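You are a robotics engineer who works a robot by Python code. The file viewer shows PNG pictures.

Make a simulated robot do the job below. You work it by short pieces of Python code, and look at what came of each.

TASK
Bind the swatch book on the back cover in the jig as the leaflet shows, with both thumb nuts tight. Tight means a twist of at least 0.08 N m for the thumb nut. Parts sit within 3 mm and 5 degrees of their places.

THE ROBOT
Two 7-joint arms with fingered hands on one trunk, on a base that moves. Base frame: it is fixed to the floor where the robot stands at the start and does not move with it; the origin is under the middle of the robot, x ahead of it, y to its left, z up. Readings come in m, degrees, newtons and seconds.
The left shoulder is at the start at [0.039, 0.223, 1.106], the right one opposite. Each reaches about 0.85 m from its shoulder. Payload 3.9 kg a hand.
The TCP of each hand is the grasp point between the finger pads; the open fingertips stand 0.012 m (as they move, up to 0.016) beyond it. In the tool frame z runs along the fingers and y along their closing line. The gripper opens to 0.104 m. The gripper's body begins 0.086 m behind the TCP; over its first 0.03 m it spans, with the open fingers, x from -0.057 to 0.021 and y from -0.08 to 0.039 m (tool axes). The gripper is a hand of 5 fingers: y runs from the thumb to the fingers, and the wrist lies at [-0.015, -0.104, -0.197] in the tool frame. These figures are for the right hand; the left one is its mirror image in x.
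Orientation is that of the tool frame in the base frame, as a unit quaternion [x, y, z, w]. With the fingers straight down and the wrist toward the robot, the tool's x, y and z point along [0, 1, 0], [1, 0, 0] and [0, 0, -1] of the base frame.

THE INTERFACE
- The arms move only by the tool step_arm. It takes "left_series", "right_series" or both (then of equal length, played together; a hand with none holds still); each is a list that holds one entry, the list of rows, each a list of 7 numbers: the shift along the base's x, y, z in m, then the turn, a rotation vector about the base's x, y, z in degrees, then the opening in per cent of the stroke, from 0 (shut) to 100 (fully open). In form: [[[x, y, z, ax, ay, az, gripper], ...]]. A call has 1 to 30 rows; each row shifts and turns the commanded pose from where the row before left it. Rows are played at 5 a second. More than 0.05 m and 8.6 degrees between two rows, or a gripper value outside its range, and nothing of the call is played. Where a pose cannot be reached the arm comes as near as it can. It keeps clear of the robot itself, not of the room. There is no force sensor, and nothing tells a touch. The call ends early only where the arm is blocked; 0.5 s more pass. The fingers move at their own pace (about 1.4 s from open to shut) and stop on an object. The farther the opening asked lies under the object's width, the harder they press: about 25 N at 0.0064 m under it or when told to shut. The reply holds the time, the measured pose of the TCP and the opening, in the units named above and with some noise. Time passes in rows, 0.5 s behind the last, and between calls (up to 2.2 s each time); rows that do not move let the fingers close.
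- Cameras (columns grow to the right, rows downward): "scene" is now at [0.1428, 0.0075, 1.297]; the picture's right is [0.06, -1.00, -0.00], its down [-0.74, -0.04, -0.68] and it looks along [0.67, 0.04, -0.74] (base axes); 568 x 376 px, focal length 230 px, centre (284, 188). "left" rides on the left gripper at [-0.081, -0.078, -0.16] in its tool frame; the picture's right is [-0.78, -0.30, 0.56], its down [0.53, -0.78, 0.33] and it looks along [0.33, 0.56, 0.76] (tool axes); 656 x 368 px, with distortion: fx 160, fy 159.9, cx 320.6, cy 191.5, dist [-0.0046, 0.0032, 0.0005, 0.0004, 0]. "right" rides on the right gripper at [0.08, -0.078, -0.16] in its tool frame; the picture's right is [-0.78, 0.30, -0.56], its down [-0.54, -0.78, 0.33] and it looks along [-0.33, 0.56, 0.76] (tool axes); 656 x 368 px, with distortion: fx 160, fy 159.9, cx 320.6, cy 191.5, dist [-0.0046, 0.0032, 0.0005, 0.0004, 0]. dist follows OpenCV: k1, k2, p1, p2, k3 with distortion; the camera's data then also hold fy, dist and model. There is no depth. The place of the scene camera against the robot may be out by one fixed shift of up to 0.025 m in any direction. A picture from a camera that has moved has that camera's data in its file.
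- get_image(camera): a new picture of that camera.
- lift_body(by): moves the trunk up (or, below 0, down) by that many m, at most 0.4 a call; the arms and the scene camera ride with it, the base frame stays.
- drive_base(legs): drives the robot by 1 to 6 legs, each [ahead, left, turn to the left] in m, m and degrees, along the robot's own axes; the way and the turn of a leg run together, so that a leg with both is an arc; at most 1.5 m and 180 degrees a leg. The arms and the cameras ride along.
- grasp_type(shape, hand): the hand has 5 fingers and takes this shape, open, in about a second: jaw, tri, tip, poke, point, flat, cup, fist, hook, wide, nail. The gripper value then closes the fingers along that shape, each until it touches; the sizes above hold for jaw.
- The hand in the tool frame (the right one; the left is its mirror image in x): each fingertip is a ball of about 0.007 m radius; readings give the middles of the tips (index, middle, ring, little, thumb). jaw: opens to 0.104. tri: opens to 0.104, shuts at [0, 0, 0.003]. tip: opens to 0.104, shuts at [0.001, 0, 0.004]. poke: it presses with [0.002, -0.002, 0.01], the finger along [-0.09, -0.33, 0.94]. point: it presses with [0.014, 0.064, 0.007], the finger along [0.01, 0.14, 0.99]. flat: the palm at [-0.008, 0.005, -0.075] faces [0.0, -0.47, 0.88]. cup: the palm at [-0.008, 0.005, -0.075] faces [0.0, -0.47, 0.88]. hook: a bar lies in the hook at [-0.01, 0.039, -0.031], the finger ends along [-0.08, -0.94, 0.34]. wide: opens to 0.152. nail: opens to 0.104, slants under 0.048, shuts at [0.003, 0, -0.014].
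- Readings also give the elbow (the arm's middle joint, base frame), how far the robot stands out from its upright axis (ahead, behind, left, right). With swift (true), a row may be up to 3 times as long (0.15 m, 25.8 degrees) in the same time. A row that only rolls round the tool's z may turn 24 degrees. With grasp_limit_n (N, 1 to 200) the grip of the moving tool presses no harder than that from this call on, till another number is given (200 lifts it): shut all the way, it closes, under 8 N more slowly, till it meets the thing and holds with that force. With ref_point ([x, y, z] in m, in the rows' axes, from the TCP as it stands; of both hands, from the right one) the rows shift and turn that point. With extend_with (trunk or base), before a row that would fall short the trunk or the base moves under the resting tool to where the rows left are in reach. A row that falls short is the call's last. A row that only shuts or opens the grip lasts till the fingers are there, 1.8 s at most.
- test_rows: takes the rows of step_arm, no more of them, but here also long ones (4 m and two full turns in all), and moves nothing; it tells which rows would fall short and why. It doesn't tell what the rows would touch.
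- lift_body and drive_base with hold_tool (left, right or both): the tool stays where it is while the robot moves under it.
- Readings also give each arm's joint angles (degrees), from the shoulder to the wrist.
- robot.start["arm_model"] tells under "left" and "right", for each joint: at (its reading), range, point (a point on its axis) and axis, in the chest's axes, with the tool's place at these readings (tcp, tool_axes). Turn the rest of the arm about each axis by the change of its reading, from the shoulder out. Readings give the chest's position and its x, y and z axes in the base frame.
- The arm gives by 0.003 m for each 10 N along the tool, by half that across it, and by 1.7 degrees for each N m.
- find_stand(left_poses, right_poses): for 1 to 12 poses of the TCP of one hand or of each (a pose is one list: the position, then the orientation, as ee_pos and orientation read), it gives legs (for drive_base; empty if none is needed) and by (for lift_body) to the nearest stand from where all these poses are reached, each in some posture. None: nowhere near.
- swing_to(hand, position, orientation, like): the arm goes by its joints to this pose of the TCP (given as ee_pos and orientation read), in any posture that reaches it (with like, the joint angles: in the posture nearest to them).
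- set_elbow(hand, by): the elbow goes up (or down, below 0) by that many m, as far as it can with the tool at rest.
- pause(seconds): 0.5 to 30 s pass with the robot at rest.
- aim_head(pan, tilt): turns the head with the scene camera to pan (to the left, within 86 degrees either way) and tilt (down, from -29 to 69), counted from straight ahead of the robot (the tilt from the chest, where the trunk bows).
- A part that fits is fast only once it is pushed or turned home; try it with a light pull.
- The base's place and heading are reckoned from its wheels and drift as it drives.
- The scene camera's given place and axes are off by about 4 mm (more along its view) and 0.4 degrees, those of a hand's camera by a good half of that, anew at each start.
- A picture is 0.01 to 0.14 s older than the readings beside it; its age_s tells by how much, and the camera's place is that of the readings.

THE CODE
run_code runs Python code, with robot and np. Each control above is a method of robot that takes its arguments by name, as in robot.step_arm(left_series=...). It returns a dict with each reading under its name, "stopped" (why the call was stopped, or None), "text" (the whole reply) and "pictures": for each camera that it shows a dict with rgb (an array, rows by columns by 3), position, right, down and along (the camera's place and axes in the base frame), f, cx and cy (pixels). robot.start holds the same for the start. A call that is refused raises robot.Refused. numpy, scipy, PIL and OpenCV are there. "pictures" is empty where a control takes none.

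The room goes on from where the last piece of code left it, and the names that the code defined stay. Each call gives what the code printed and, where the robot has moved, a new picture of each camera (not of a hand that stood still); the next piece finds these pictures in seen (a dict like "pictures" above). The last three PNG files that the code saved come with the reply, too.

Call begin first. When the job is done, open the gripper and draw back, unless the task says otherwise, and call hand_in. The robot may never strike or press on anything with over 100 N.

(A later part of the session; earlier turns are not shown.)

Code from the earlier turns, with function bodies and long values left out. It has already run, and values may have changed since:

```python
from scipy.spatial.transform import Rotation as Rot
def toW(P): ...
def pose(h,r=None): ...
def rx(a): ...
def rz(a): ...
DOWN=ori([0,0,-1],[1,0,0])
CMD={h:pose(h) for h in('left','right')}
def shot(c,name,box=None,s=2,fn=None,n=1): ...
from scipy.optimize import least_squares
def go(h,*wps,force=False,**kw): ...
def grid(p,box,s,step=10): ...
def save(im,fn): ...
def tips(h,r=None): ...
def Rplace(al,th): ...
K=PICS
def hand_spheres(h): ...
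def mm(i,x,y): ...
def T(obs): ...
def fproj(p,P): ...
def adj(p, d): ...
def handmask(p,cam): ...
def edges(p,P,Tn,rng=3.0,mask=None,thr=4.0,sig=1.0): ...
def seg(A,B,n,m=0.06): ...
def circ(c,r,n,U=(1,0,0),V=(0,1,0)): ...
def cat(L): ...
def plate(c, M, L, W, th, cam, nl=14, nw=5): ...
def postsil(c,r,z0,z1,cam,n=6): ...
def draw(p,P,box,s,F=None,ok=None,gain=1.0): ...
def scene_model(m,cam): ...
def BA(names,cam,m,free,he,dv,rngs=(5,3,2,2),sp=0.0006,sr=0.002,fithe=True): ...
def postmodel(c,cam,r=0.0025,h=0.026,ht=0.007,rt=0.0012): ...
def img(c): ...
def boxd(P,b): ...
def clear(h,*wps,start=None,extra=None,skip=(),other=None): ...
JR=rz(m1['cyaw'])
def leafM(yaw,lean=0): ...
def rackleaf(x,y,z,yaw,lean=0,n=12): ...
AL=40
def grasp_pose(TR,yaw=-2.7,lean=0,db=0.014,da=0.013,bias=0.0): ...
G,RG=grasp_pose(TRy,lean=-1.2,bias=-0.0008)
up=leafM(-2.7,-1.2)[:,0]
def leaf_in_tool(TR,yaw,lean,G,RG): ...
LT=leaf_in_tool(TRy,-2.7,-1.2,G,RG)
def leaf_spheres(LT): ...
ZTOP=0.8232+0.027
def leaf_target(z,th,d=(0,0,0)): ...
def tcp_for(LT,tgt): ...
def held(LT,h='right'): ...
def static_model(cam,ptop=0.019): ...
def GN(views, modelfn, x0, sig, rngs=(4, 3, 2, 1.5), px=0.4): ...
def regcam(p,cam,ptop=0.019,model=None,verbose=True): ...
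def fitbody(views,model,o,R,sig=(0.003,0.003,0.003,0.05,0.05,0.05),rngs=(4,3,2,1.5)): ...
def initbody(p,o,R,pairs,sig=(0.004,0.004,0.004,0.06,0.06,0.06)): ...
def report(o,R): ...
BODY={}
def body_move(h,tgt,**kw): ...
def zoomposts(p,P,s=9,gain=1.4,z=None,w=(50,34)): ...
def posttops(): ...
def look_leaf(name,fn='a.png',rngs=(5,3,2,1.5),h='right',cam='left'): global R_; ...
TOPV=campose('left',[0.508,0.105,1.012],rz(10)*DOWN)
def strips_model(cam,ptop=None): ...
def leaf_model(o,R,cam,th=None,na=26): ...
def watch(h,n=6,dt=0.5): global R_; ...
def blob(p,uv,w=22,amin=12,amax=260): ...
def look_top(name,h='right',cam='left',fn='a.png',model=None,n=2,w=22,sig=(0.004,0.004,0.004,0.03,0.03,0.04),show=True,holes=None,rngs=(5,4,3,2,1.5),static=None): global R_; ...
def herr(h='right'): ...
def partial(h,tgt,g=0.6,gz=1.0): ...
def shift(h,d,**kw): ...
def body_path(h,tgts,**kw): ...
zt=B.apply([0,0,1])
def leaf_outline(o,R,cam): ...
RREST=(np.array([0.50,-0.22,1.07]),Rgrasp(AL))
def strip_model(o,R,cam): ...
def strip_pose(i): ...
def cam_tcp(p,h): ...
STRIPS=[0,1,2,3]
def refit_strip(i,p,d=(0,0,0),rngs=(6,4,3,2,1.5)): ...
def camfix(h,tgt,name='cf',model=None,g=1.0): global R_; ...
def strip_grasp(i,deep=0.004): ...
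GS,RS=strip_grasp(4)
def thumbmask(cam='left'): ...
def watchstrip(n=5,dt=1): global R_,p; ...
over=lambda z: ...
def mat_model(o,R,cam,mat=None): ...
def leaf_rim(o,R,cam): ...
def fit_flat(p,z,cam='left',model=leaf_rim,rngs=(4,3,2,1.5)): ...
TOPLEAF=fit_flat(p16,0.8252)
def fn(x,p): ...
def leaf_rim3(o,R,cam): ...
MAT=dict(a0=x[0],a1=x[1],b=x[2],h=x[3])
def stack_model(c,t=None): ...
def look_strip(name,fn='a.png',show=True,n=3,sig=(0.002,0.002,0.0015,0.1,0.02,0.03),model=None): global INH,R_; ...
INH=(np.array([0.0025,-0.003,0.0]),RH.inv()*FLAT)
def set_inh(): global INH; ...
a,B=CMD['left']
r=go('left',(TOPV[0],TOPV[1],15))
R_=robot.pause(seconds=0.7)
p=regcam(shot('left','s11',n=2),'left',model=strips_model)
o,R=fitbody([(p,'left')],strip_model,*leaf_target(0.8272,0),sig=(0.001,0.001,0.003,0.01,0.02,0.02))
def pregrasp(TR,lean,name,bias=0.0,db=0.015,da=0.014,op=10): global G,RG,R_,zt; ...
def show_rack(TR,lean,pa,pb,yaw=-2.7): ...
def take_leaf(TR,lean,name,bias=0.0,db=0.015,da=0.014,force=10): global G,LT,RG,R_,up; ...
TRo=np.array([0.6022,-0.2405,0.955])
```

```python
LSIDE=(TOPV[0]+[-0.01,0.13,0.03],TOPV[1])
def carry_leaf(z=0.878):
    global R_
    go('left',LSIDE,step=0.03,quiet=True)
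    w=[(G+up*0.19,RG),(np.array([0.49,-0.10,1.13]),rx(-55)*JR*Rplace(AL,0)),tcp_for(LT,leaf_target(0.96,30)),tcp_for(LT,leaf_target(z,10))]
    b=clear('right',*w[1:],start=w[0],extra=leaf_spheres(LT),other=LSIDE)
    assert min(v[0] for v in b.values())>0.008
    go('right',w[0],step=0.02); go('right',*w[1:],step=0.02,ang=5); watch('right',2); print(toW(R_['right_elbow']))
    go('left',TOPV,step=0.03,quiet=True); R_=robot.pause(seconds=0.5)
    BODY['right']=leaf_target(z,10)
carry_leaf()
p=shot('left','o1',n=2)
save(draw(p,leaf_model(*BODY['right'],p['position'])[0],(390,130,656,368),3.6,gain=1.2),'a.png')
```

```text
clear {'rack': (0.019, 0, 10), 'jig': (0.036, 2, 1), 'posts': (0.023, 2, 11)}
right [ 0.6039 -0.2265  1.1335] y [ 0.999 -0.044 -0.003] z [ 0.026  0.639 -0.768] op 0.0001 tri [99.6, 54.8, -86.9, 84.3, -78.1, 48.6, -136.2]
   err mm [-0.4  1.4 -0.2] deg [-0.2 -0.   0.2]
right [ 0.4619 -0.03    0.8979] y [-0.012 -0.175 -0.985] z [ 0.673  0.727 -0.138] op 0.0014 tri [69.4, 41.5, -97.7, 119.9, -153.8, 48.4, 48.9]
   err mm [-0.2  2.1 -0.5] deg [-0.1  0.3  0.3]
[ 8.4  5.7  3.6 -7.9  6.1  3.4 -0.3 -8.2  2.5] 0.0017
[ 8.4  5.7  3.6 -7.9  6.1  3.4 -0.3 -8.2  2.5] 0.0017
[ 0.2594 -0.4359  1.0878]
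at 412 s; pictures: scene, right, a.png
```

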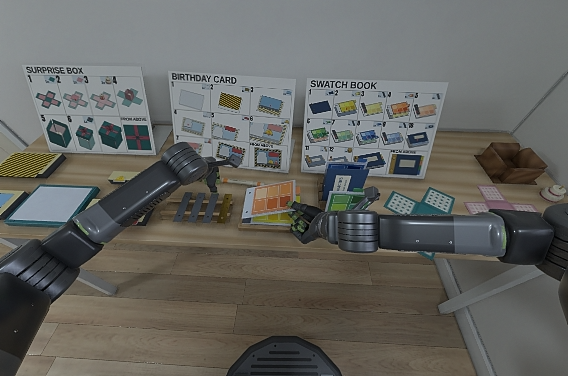

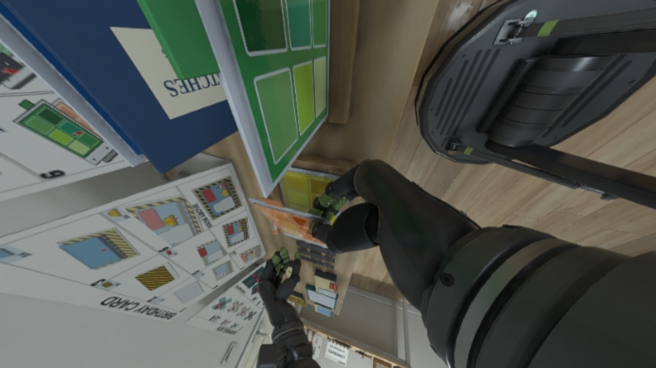

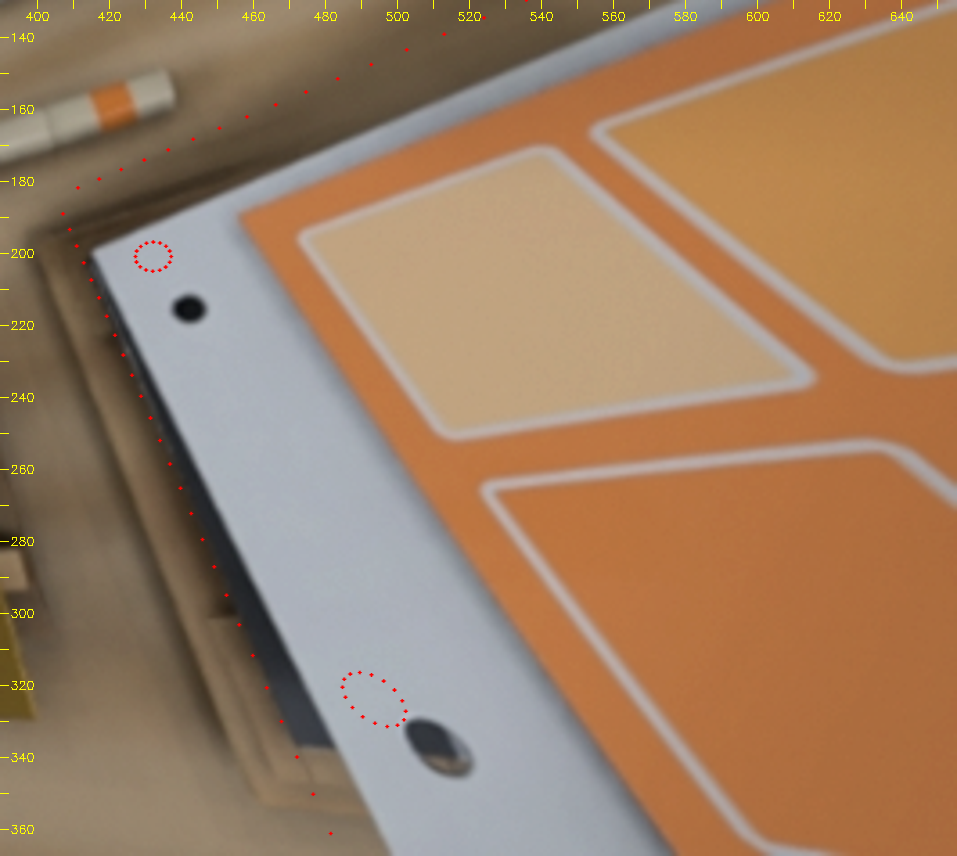

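```python
def initpivot(p,o,R,piv,pairs,st=0.0015,sr=0.06):
    Q=np.array([a for a,b in pairs],float);U=np.array([b for a,b in pairs],float)
    def ps(x): d=Rot.from_rotvec(x[3:]); return piv+x[:3]+d.apply(o-piv),d*R
    def f(x): a,B=ps(x); return np.r_[((fproj(p,a+B.apply(Q))-U)/0.5).ravel(),x[:3]/st,x[3:]/sr]
    s=least_squares(f,np.zeros(6),x_scale=1e-3); print('pivot',s.fun[:-6].round(1),np.degrees(s.x[3:]).round(1)); return ps(s.x)
def leaf_full(o,R,cam):
    P,Tn=mat_model(o,R,cam); return cat([leaf_model(o,R,cam),(P[:48],Tn[:48])])
p=regcam(K['o1'],'left',model=strips_model)
o,R=initpivot(p,*BODY['right'],pose('right')[0],[((0,-0.035,0),blob(p,(511,337))),((0,0.035,0),blob(p,(442,215))),((-0.012,0.055,0),(415.2,199.2)),((MAT['a0'],MAT['b'],MAT['h']),(455.5,189))])
o,R=fitbody([(p,'left')],leaf_full,o,R,rngs=(5,4,3,2,1.5)); report(o,R); BODY['right']=(o,R)
im1=draw(p,leaf_full(o,R,p['position'])[0],(390,130,656,368),2.7,gain=1.2); save(im1,'b.png')
body_path('right',[leaf_target(ZTOP+0.014,10)],step=0.004,ang=1.5)
p=look_top('o2',model=leaf_full)
```

```text
cam [-1.6  0.1  0.  -1.6 -2.2 -0.9] n 127 med 0.23
pivot [ 0.1 -0.2 -0.6 -0.5 -0.4  0.2  0.5  0.4] [-4.7  3.9  2.3]
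body n 104 med 0.23 sd mm [0.1  0.04 0.19] deg [0.28 0.47 0.09]
near hole - post xy mm [-8.41 -3.55] z above top 16.25
far hole - post xy mm [-8.43 -0.82] z above top 12.58
rel flat rotvec [-15.24   2.69   2.62]
right [ 0.4631 -0.0292  0.8836] y [ 0.04  -0.087 -0.995] z [ 0.709  0.704 -0.033] op 0.0005 tri [52.0, 41.7, -84.2, 118.2, -164.1, 47.0, 45.9]
   err mm [-0.9  1.3 -1.3] deg [-0.1  0.1  0.2]
cam [-1.7 -0.  -0.2 -1.5 -2.  -0.6] n 129 med 0.23
init res [-0.  -0.   0.1  0. ]
body n 109 med 0.16 sd mm [0.1  0.04 0.18] deg [0.31 0.48 0.08]
near hole - post xy mm [-1.21  1.15] z above top 12.76
far hole - post xy mm [-1.25  2.21] z above top 16.18
rel flat rotvec [-10.75  -2.87   0.6 ]
at 414 s; pictures: scene, right, b.png, a.png
```

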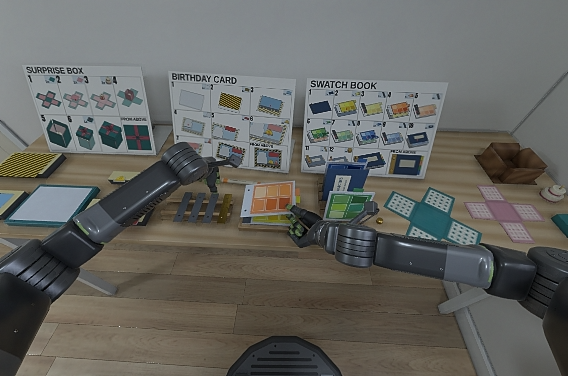

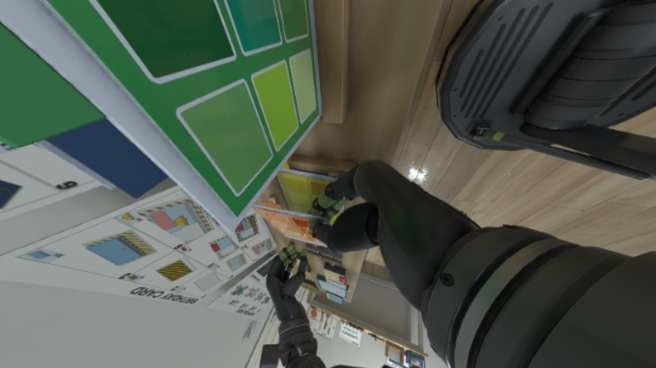

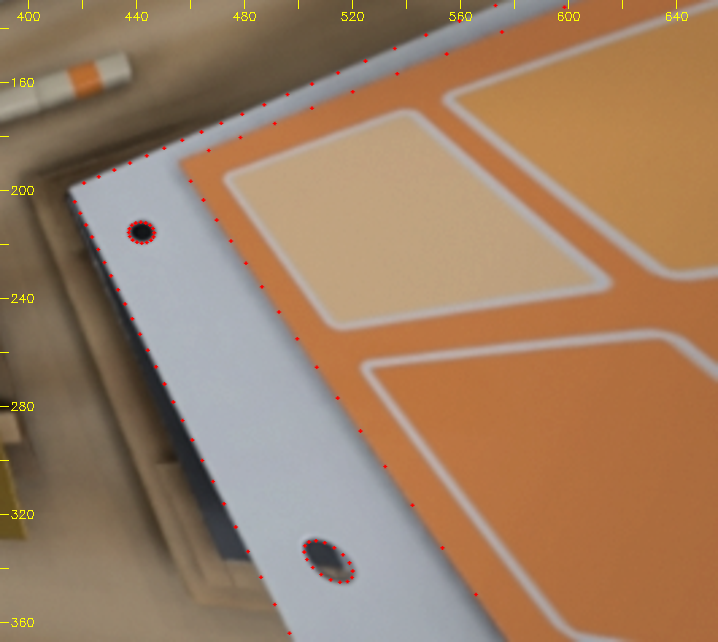

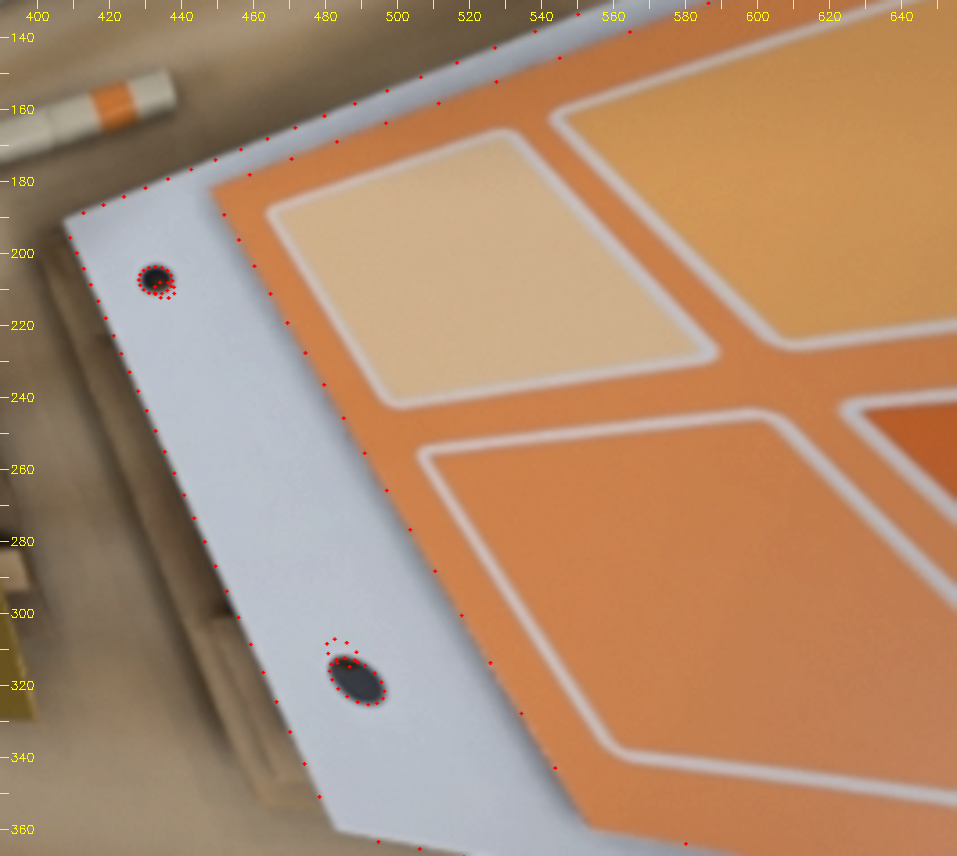

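```python
p=look_top('o3',show=False)
body_path('right',[leaf_target(ZTOP+0.008,11)],step=0.003,ang=1.5)
p=look_top('o4',show=False)
body_path('right',[partial('right',leaf_target(ZTOP+0.0045,11),0.8)],step=0.003,ang=1.5)
p=look_top('o5')
```

```text
cam [-1.6  0.1  0.  -1.6 -2.  -0.6] n 130 med 0.23
init res [ 0. -0. -0.  0.]
body n 83 med 0.08 sd mm [0.12 0.04 0.18] deg [0.33 0.53 0.09]
near hole - post xy mm [-0.88  1.12] z above top 12.14
far hole - post xy mm [-0.98  1.84] z above top 16.47
rel flat rotvec [-10.27  -3.59   0.27]
right [ 0.4653 -0.0304  0.8813] y [-0.02  -0.094 -0.995] z [ 0.71  0.7  -0.08] op 0.0006 tri [54.0, 41.3, -84.5, 117.9, -158.6, 48.3, 45.0]
   err mm [ 0.3  0.9 -1.3] deg [ 0.1 -0.1  0.5]
cam [-1.6  0.3  0.3 -1.6 -1.9 -1. ] n 128 med 0.26
init res [-0.  -0.   0.   0.1]
body n 86 med 0.1 sd mm [0.11 0.04 0.17] deg [0.31 0.44 0.08]
near hole - post xy mm [ 0.16 -0.65] z above top 8.58
far hole - post xy mm [ 0.16 -0.69] z above top 8.92
rel flat rotvec [-10.86  -0.28  -0.06]
right [ 0.4641 -0.0291  0.8785] y [-0.029 -0.095 -0.995] z [ 0.71   0.699 -0.087] op 0.0006 tri [53.9, 40.9, -84.6, 117.3, -158.1, 48.2, 44.8]
   err mm [-0.9  1.6 -0.2] deg [0.2 0.2 0.4]
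cam [-1.5  0.2  0.1 -1.6 -2.3 -0.9] n 128 med 0.25
init res [ 0. -0.  0.  0.]
body n 88 med 0.1 sd mm [0.12 0.04 0.18] deg [0.31 0.46 0.08]
near hole - post xy mm [-0.17  0.39] z above top 5.02
far hole - post xy mm [-0.17  0.4 ] z above top 4.4
rel flat rotvec [-10.72   0.51   0.06]
at 417 s; pictures: scene, right, a.png
```

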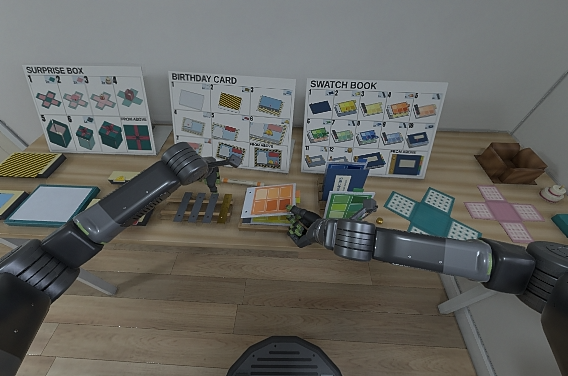

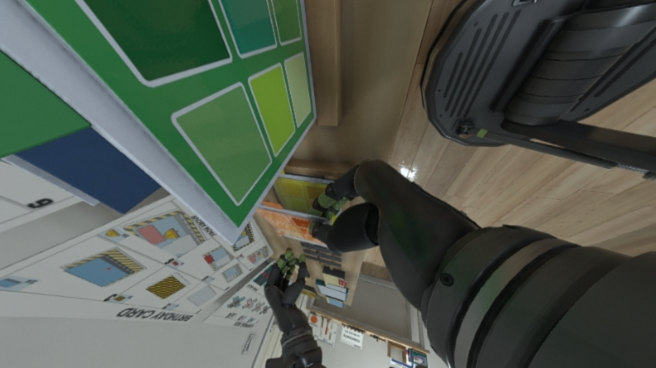

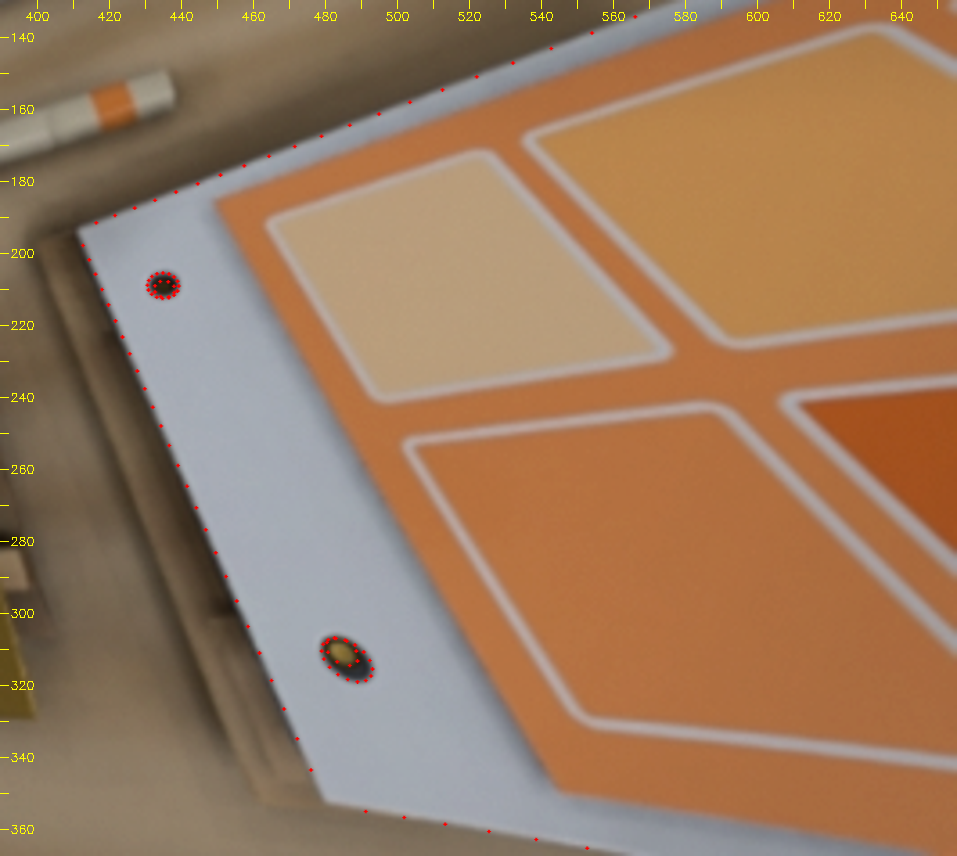

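```python
p=look_top('o6',show=False)
t0=partial('right',leaf_target(ZTOP+0.0035,11),0.5)
if herr()<0.001: body_path('right',[t0,(t0[0]+[0,0,-0.0065],t0[1])],step=0.0012)
p=look_top('o7'); print(R_['right_fingertips'])
```

```text
cam [-1.5  0.1 -0.  -1.5 -2.2 -0.6] n 127 med 0.23
init res [ 0. -0. -0.  0.]
body n 88 med 0.08 sd mm [0.11 0.04 0.18] deg [0.31 0.46 0.07]
near hole - post xy mm [-0.06  0.27] z above top 5.2
far hole - post xy mm [-0.06  0.25] z above top 4.4
rel flat rotvec [-10.66   0.66   0.04]
right [ 0.4646 -0.0282  0.8699] y [-0.022 -0.095 -0.995] z [ 0.713  0.697 -0.082] op 0.0006 tri [52.6, 40.7, -84.6, 116.5, -159.9, 47.5, 45.0]
   err mm [-0.4  2.6 -1.1] deg [0.4 0.1 0.2]
cam [-1.6  0.2  0.1 -1.7 -2.2 -0.9] n 129 med 0.25
init res [-0. -0.  0.  0.]
body n 91 med 0.1 sd mm [0.14 0.05 0.19] deg [0.35 0.55 0.08]
near hole - post xy mm [-0.58  0.37] z above top -2.92
far hole - post xy mm [-0.59  0.35] z above top -2.45
rel flat rotvec [-10.91  -0.38  -0.06]
[[0.0075, 0.004, 0.005], [-0.009, 0.0067, 0.0029], [-0.0251, -0.0042, -0.0648], [-0.0369, -0.0048, -0.0701], [0.0005, -0.0097, 0.0027]]
at 420 s; pictures: scene, right, a.png
```

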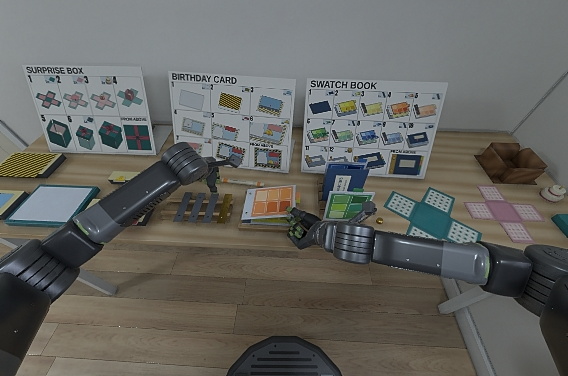

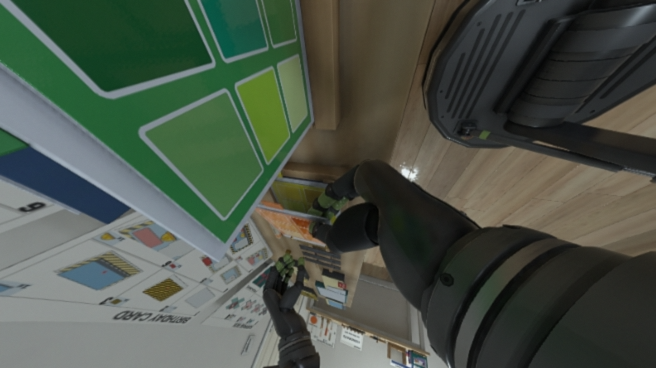

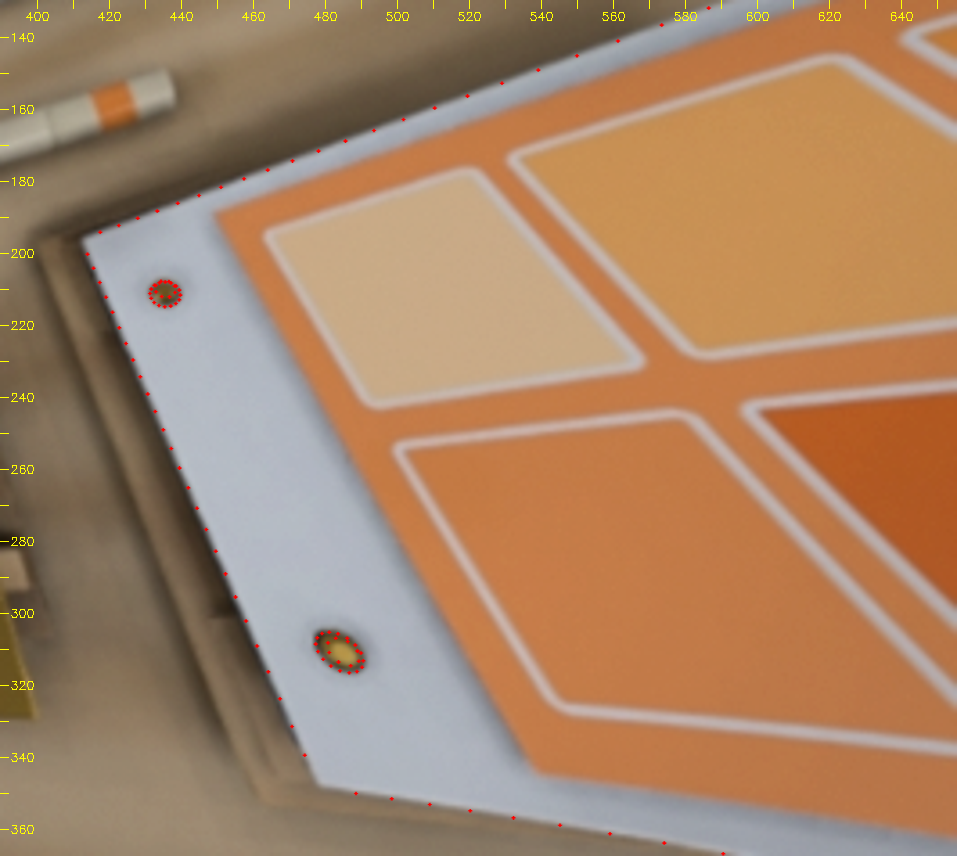

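```python
def release_leaf(zh,th,name,zexp):
    global R_,TOPLEAF
    body_path('right',[leaf_target(zh,th)],step=0.002,ang=1)
    a,B=CMD['right']; zt=B.apply([0,0,1]); zh_=np.array([zt[0],zt[1],0]);zh_/=np.linalg.norm(zh_)
    R_=robot.pause(seconds=0.5); p=shot('left',name+'x',n=1); im1=grid(p,(390,130,656,368),2.6)
    go('right',(a+[0,0,0.002],B,8),quiet=True); R_=robot.pause(seconds=0.5)
    go('right',(a-zh_*0.018+[0,0,0.001],B),(a-zh_*0.04+[0,0,-0.004],B),step=0.003)
    R_=robot.pause(seconds=1)
    p=regcam(shot('left',name+'y',n=2),'left',model=strips_model); TOPLEAF=fit_flat(p,zexp)
    save(np.hstack([im1,draw(p,leaf_rim(*TOPLEAF,None)[0],(390,130,656,368),2.6)]),'a.png')
release_leaf(ZTOP-0.0135,16,'o',0.8292)
```

```text
right [ 0.465  -0.0268  0.8708] y [-0.028 -0.189 -0.982] z [ 0.708  0.689 -0.153] op 0.0007 tri [55.4, 38.6, -85.8, 116.8, -157.2, 54.2, 42.7]
   err mm [-0.9  1.8 -0.6] deg [-0.  -0.1  0.5]
right [ 0.4365 -0.0557  0.8673] y [-0.03  -0.19  -0.981] z [ 0.712  0.685 -0.154] op 0.0067 tri [51.9, 44.8, -85.6, 123.0, -160.7, 53.8, 43.6]
   err mm [-0.5  0.5 -0.1] deg [-0.1 -0.1  0.2]
cam [-1.6  0.1 -0.1 -1.5 -2.  -0.7] n 129 med 0.26
body n 54 med 0.07 sd mm [0.09 0.07 0.19] deg [0.11 0.11 0.08]
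near hole - post xy mm [-0.87 -0.17] z above top -20.39
far hole - post xy mm [-0.89 -0.66] z above top -20.4
rel flat rotvec [ 0.01  0.   -0.4 ]
z 0.8298052911489204
at 428 s; pictures: scene, right, a.png
```

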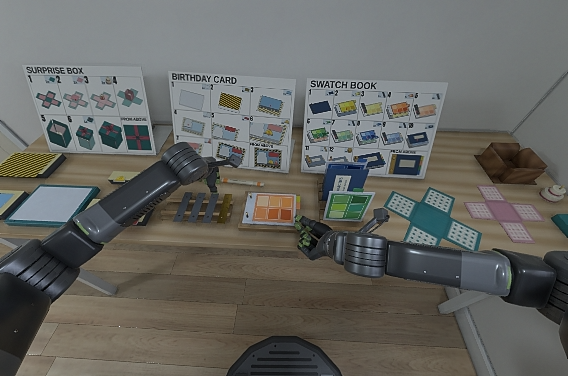

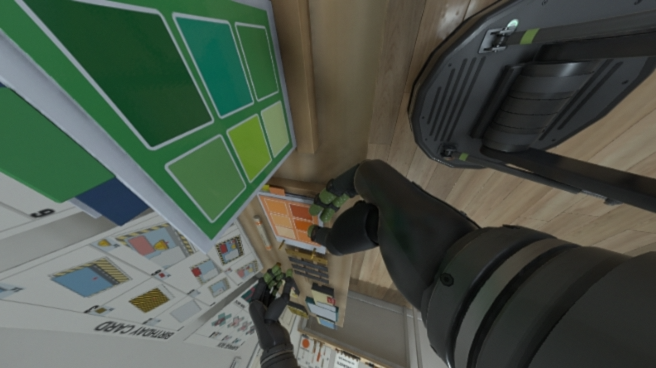

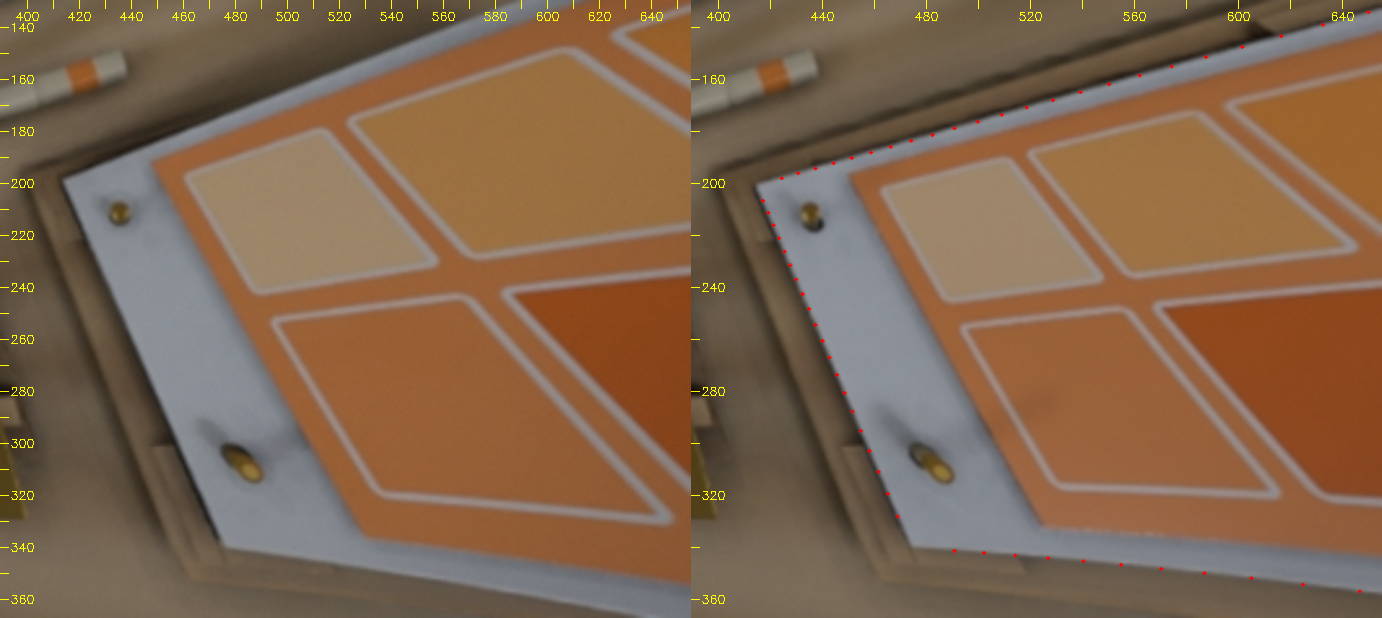

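```python
def park_right():
    a,B=CMD['right']
    w=[(a+[-0.01,0.01,0.05],B),([0.45,-0.03,1.01],JR*Rplace(AL,25)),([0.48,-0.12,1.06],rx(-55)*JR*Rplace(AL,0)),RREST]
    go('right',*w,step=0.03,ang=7)
def take_strip(i,name,deep=0.004,force=2.5):
    global STRIPS,INH,p,R_,GS,RS
    GS,RS=strip_grasp(i,deep)
    go('left',(GS+[0,0,0.05],RS,50),(None,None,82),step=0.03,quiet=True)
    go('left',(GS+[0,0,0.02],RS),step=0.01,quiet=True)
    q=camfix('left',(GS+[0,0,0.02],RS),g=0.8)
    go('left',(GS+[0,0,0.005],RS),(GS,RS),step=0.004,quiet=True)
    q=camfix('left',(GS,RS),g=0.6)
    go('left',(GS,RS,77),(None,None,70.5),grasp_limit_n=force,quiet=True); watch('left',4)
    STRIPS=[k for k in STRIPS if k!=i]
    p0=regcam(shot('left',name+'a',n=2),'left',model=strips_model if STRIPS else stand_model); print(cam_tcp(p0,'left')[0]-GS)
    a,B=CMD['left']; go('left',(a+[0,0,0.008],B),step=0.002,quiet=True); watch('left',4)
    p=regcam(shot('left',name+'b',n=2),'left',model=strips_model if STRIPS else stand_model); o,R=strip_pose(i)
    a0,B0=cam_tcp(p0,'left'); INH=(B0.inv().apply(o-a0),B0.inv()*R); a,B=cam_tcp(p,'left')
    save(np.hstack([draw(p0,strip_model(o,R,p0['position'])[0],(270,150,390,310),6,gain=1.7),draw(p,strip_model(a+B.apply(INH[0]),B*INH[1],p['position'])[0],(270,150,390,310),6,gain=1.7)]),'a.png')
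park_right()
take_strip(3,'sp2')
```

```text
right [ 0.4985 -0.2176  1.0688] y [ 1.     0.    -0.001] z [-0.001  0.636 -0.772] op 0.0068 tri [93.7, 70.2, -89.1, 110.7, -88.5, 40.6, -125.8]
   err mm [-1.5  2.4 -1.2] deg [-0.5  0.1  0. ]
cam [ 0.7 -1.2 -0.3  0.2  0.8  0.4] n 153 med 0.12
cam tcp err [-0.7  0.3  0.9] [ 0.2 -0.1 -0.2]
cam [-0.5 -0.7  1.5  0.1 -0.7 -0.6] n 147 med 0.12
cam tcp err [ 0.1 -0.6  0.5] [ 0.2 -0.   0.3]
[ -5.6  61.1   2.2  11.3  59.9   2.4   0.1 -62.5  -1.6] 0.1097
[ -5.6  61.1   2.2  11.3  59.9   2.4   0.1 -62.5  -1.6] 0.1097
[ -5.6  61.1   2.2  11.3  59.9   2.4   0.1 -62.5  -1.6] 0.1097
[ -5.6  61.1   2.2  11.3  59.9   2.4   0.1 -62.5  -1.6] 0.1097
cam [-0.2  0.1  0.2 -0.2 -0.1 -0.3] n 145 med 0.13
[ 0.0004 -0.0001  0.0013]
[ -5.6  57.    3.3  11.3  59.9   2.4  -0.2 -61.1  -0.2] 0.1083
[ -5.6  57.    3.3  11.3  59.9   2.4  -0.2 -61.1  -0.2] 0.1092
[ -5.6  57.    3.3  11.3  59.9   2.4  -0.2 -61.1  -0.2] 0.1092
[ -5.6  57.    3.3  11.3  59.9   2.4  -0.2 -61.1  -0.2] 0.1092
cam [-0.5 -1.1  0.8 -0.3 -0.4  0.2] n 144 med 0.12
at 446 s; pictures: scene, right, left, a.png
```

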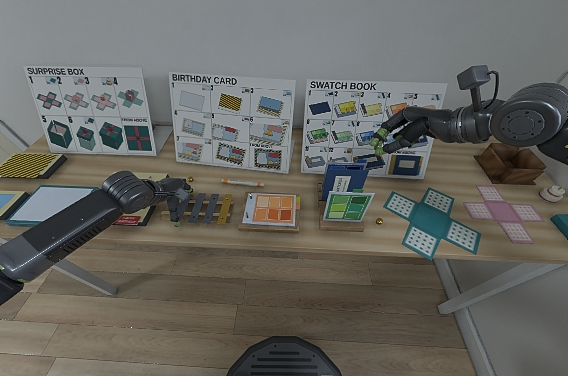

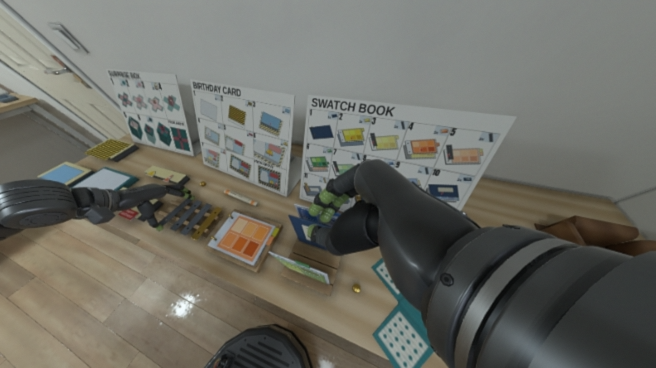

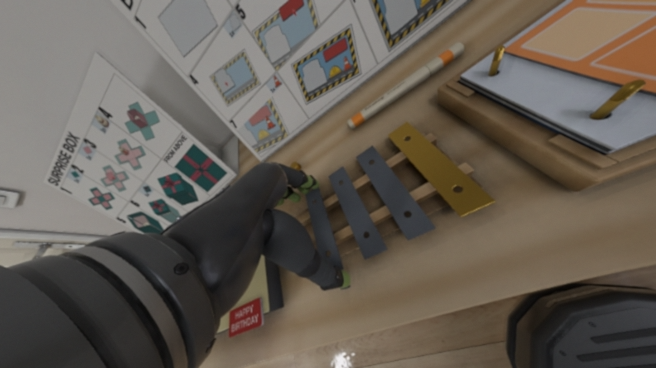

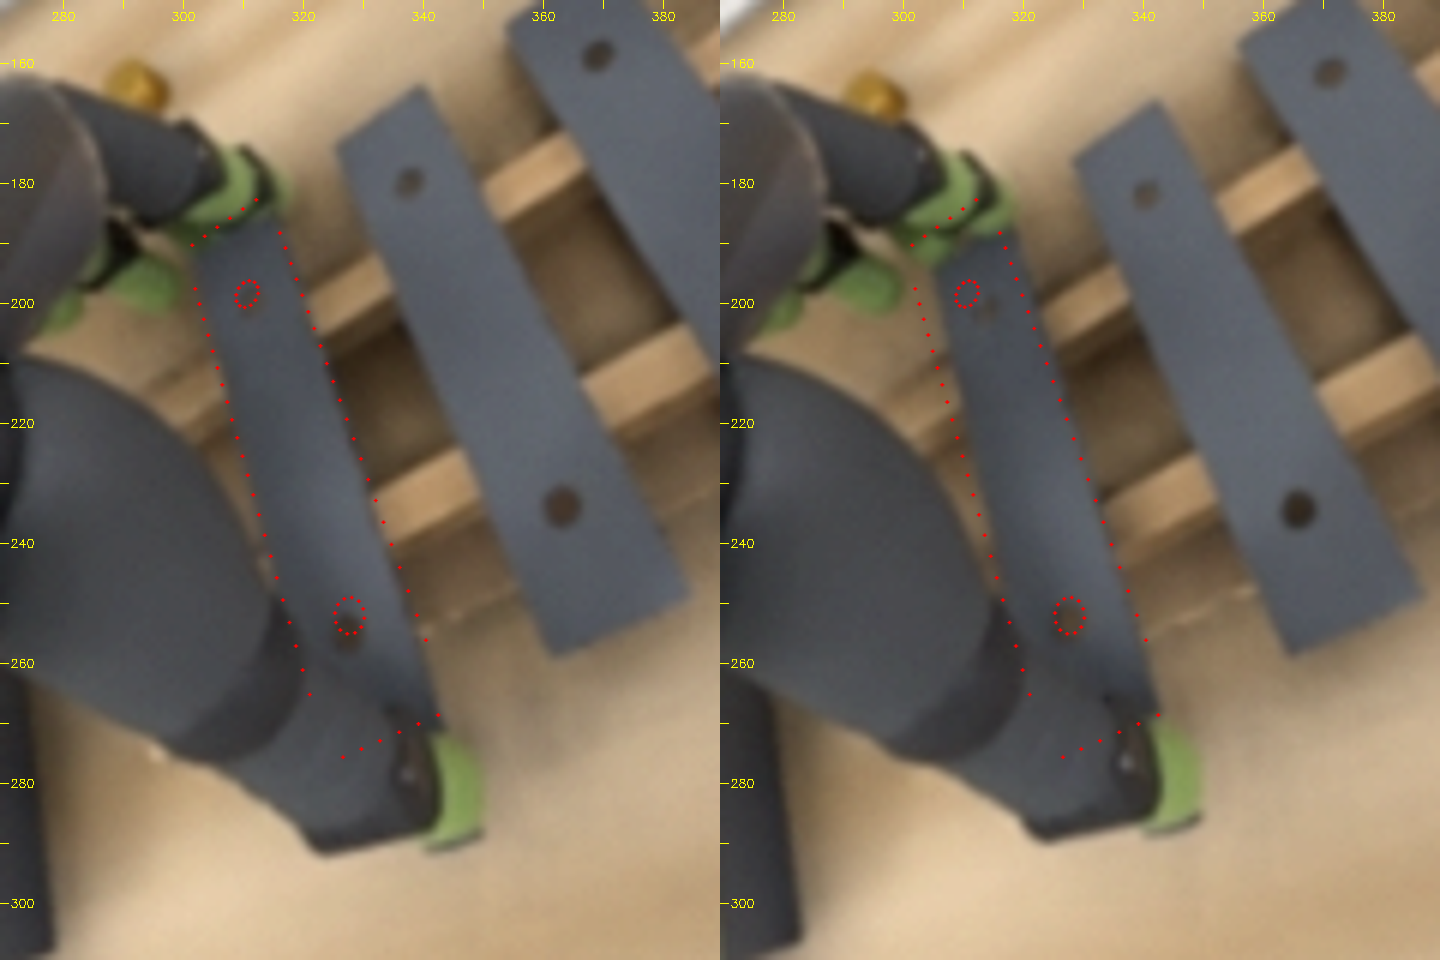

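```python
def putback(i,name):
    global STRIPS,R_
    a,B=CMD['left']; go('left',(None,None,76),(a-[0,0,0.006],B),(None,None,84),step=0.002,quiet=True); R_=robot.pause(seconds=0.5)
    go('left',(a+[0,0.005,0.02],B),step=0.006,quiet=True); R_=robot.pause(seconds=0.7)
    p=regcam(shot('left',name,n=3),'left',model=strips_model); refit_strip(i,p)
    save(draw(p,np.vstack([strip_model(*strip_pose(i),p['position'])[0],tips('left')]),(270,140,420,310),6,gain=1.5),'a.png')
    STRIPS=sorted(set(STRIPS+[i]))
putback(3,'sp2c')
```

```text
cam [-0.2 -0.5  1.   0.1 -0.1  0.6] n 146 med 0.11
body n 74 med 0.17 sd mm [0.12 0.1  0.1 ] deg [0.06 0.06 0.18]
3 [0.5179 0.2968 0.8184] -3.7312567881535035
at 450 s; pictures: scene, left, a.png
```

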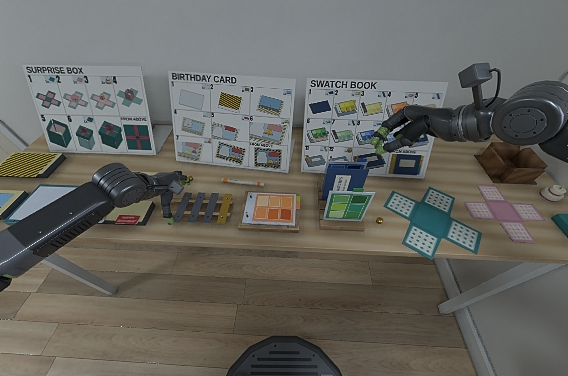

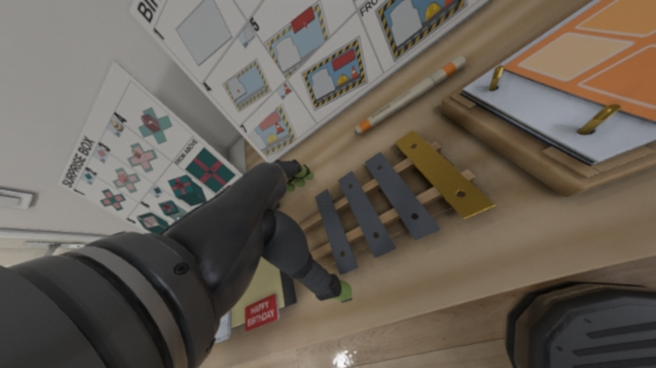

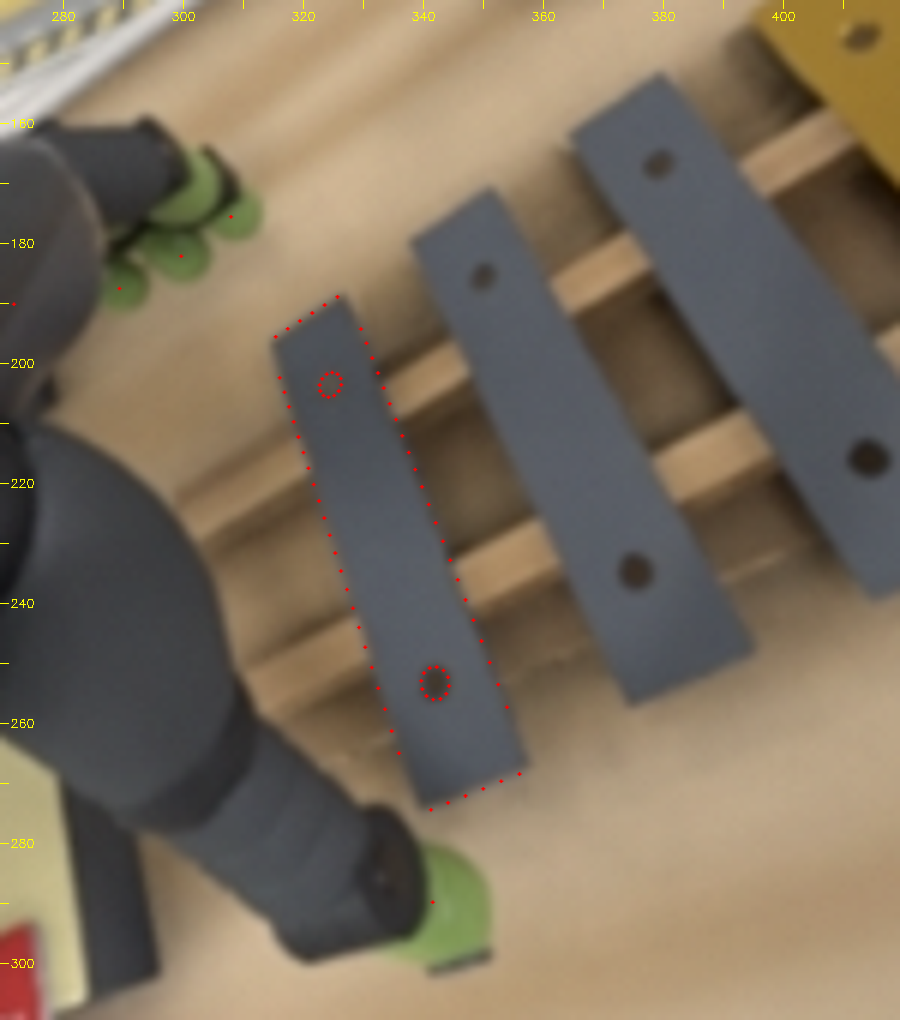

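```python
import inspect
print(pose('left'), pose('right'))
```

```text
(array([0.5188, 0.2981, 0.8412]), Rotation.from_matrix(array([[ 0.0414,  0.9991,  0.0032],
                            [ 0.9991, -0.0413, -0.0051],
                            [-0.0049,  0.0034, -1.    ]]))) (array([ 0.4973, -0.2176,  1.0693]), Rotation.from_matrix(array([[-0.0004,  1.    , -0.0035],
                            [ 0.772 ,  0.0026,  0.6356],
                            [ 0.6356, -0.0024, -0.772 ]])))
at 450 s; pictures: none, as the robot has not moved
```

```python
ps=shot('scene','c2s',n=2); pl=shot('left','c2l',n=2)
from PIL import Image
Image.fromarray(ps['rgb']).resize((1136,752),Image.LANCZOS).save('a.png')
Image.fromarray(pl['rgb']).resize((1312,736),Image.LANCZOS).save('b.png')
print(tips('left')); print(R_.keys())
```

```text
[[0.5884 0.2894 0.8462]
 [0.5906 0.3064 0.844 ]
 [0.5916 0.3235 0.8475]
 [0.5887 0.3387 0.8678]
 [0.4484 0.3012 0.8463]]
dict_keys(['stopped', 'text', 'clock', 'left_ee_pos', 'left_orientation', 'left_opening', 'left_shape', 'left_fingertips', 'left_joint angles', 'left_elbow', 'right_ee_pos', 'right_orientation', 'right_opening', 'right_shape', 'right_fingertips', 'right_joint angles', 'right_elbow', 'trunk travel left (down, up)', 'robot x, y, heading', 'stands out', 'chest position', 'chest axes', 'head pan, tilt', 'pictures'])
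at 450 s; pictures: a.png, b.png
```

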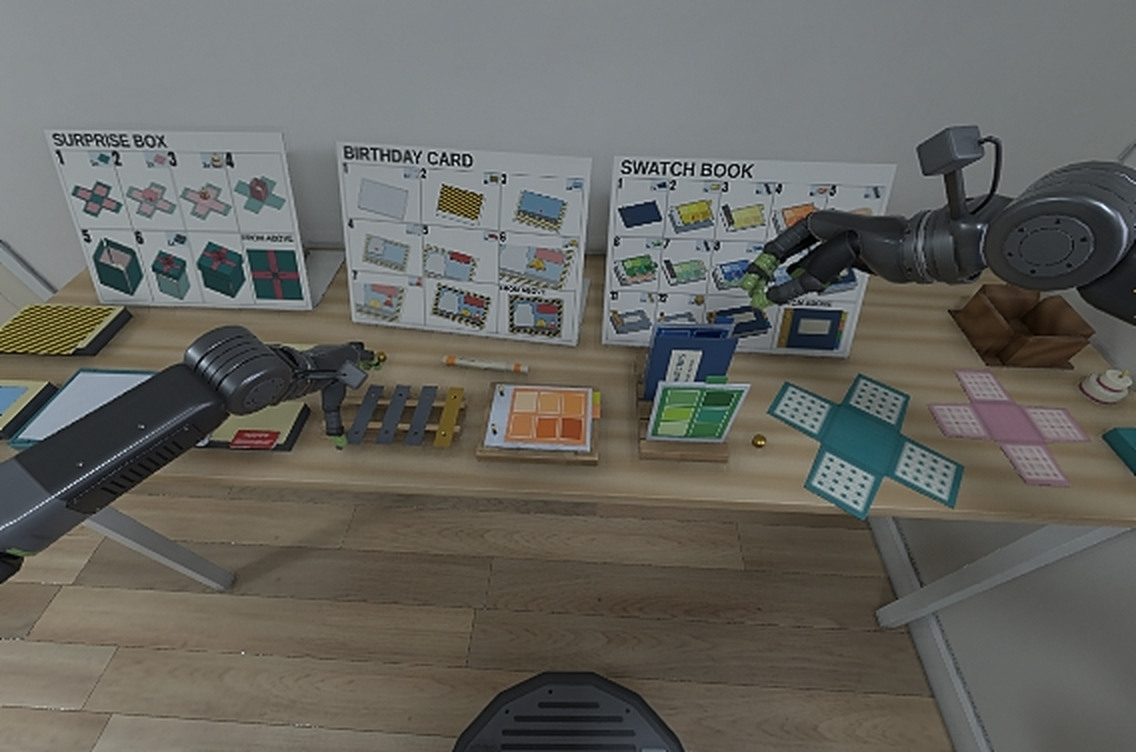

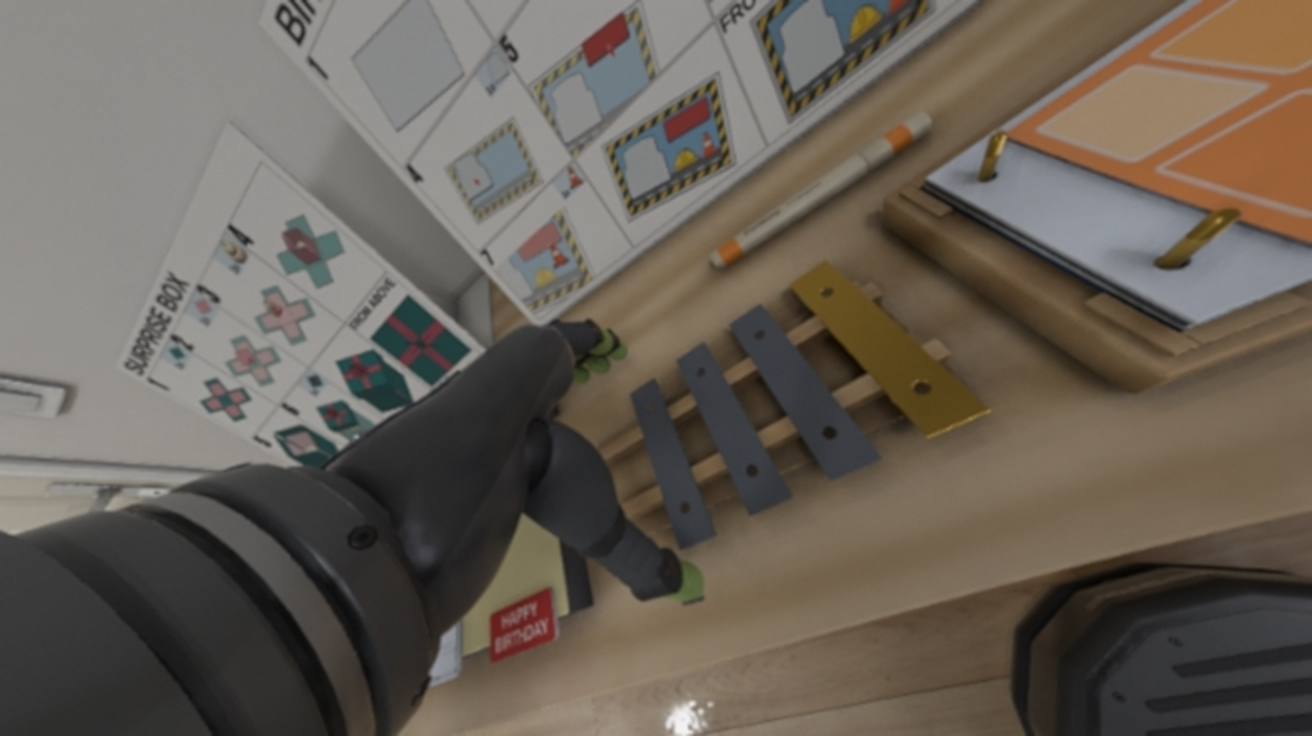

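```python
take_strip(3,'s3c',deep=0.004,force=5)
```

```text
cam [-0.9 -1.  -0.1  0.8  0.1  0.5] n 153 med 0.12
cam tcp err [ 0.3 -0.3 -0.3] [-0.3  0.1 -0.1]
cam [-2.1 -0.8 -0.4 -0.2 -1.2 -0.9] n 146 med 0.14
cam tcp err [ 0.3 -0.1  0.3] [ 0.2  0.2 -0. ]
[ -6.1  62.1   2.7  11.   60.9   3.5  -0.2 -61.6  -0.1] 0.1084
[ -6.1  62.1   2.7  11.   60.9   3.5  -0.2 -61.6  -0.1] 0.1084
[ -6.1  62.1   2.7  11.   60.9   3.5  -0.2 -61.6  -0.1] 0.1084
[ -6.2  61.3   2.1  11.   60.2   3.7   0.1 -62.3  -0.3] 0.1075
cam [-0.9 -1.   0.3  1.2 -0.7  0.3] n 142 med 0.14
[0.0002 0.0005 0.0016]
[ -5.9  59.6   2.   10.9  61.5   2.    0.1 -61.2   1.1] 0.1087
[ -5.9  59.6   2.   10.4  61.    3.4   0.1 -60.9  -0.7] 0.1087
[ -5.7  59.2   3.3   9.4  59.9   2.8  -0.1 -62.3  -0.7] 0.1083
[ -5.7  59.2   3.3   9.4  59.9   2.8   0.6 -60.8   0. ] 0.1098
cam [ 0.6 -0.2  0.8  0.8  0.6  1.4] n 142 med 0.14
at 462 s; pictures: scene, left, a.png
```

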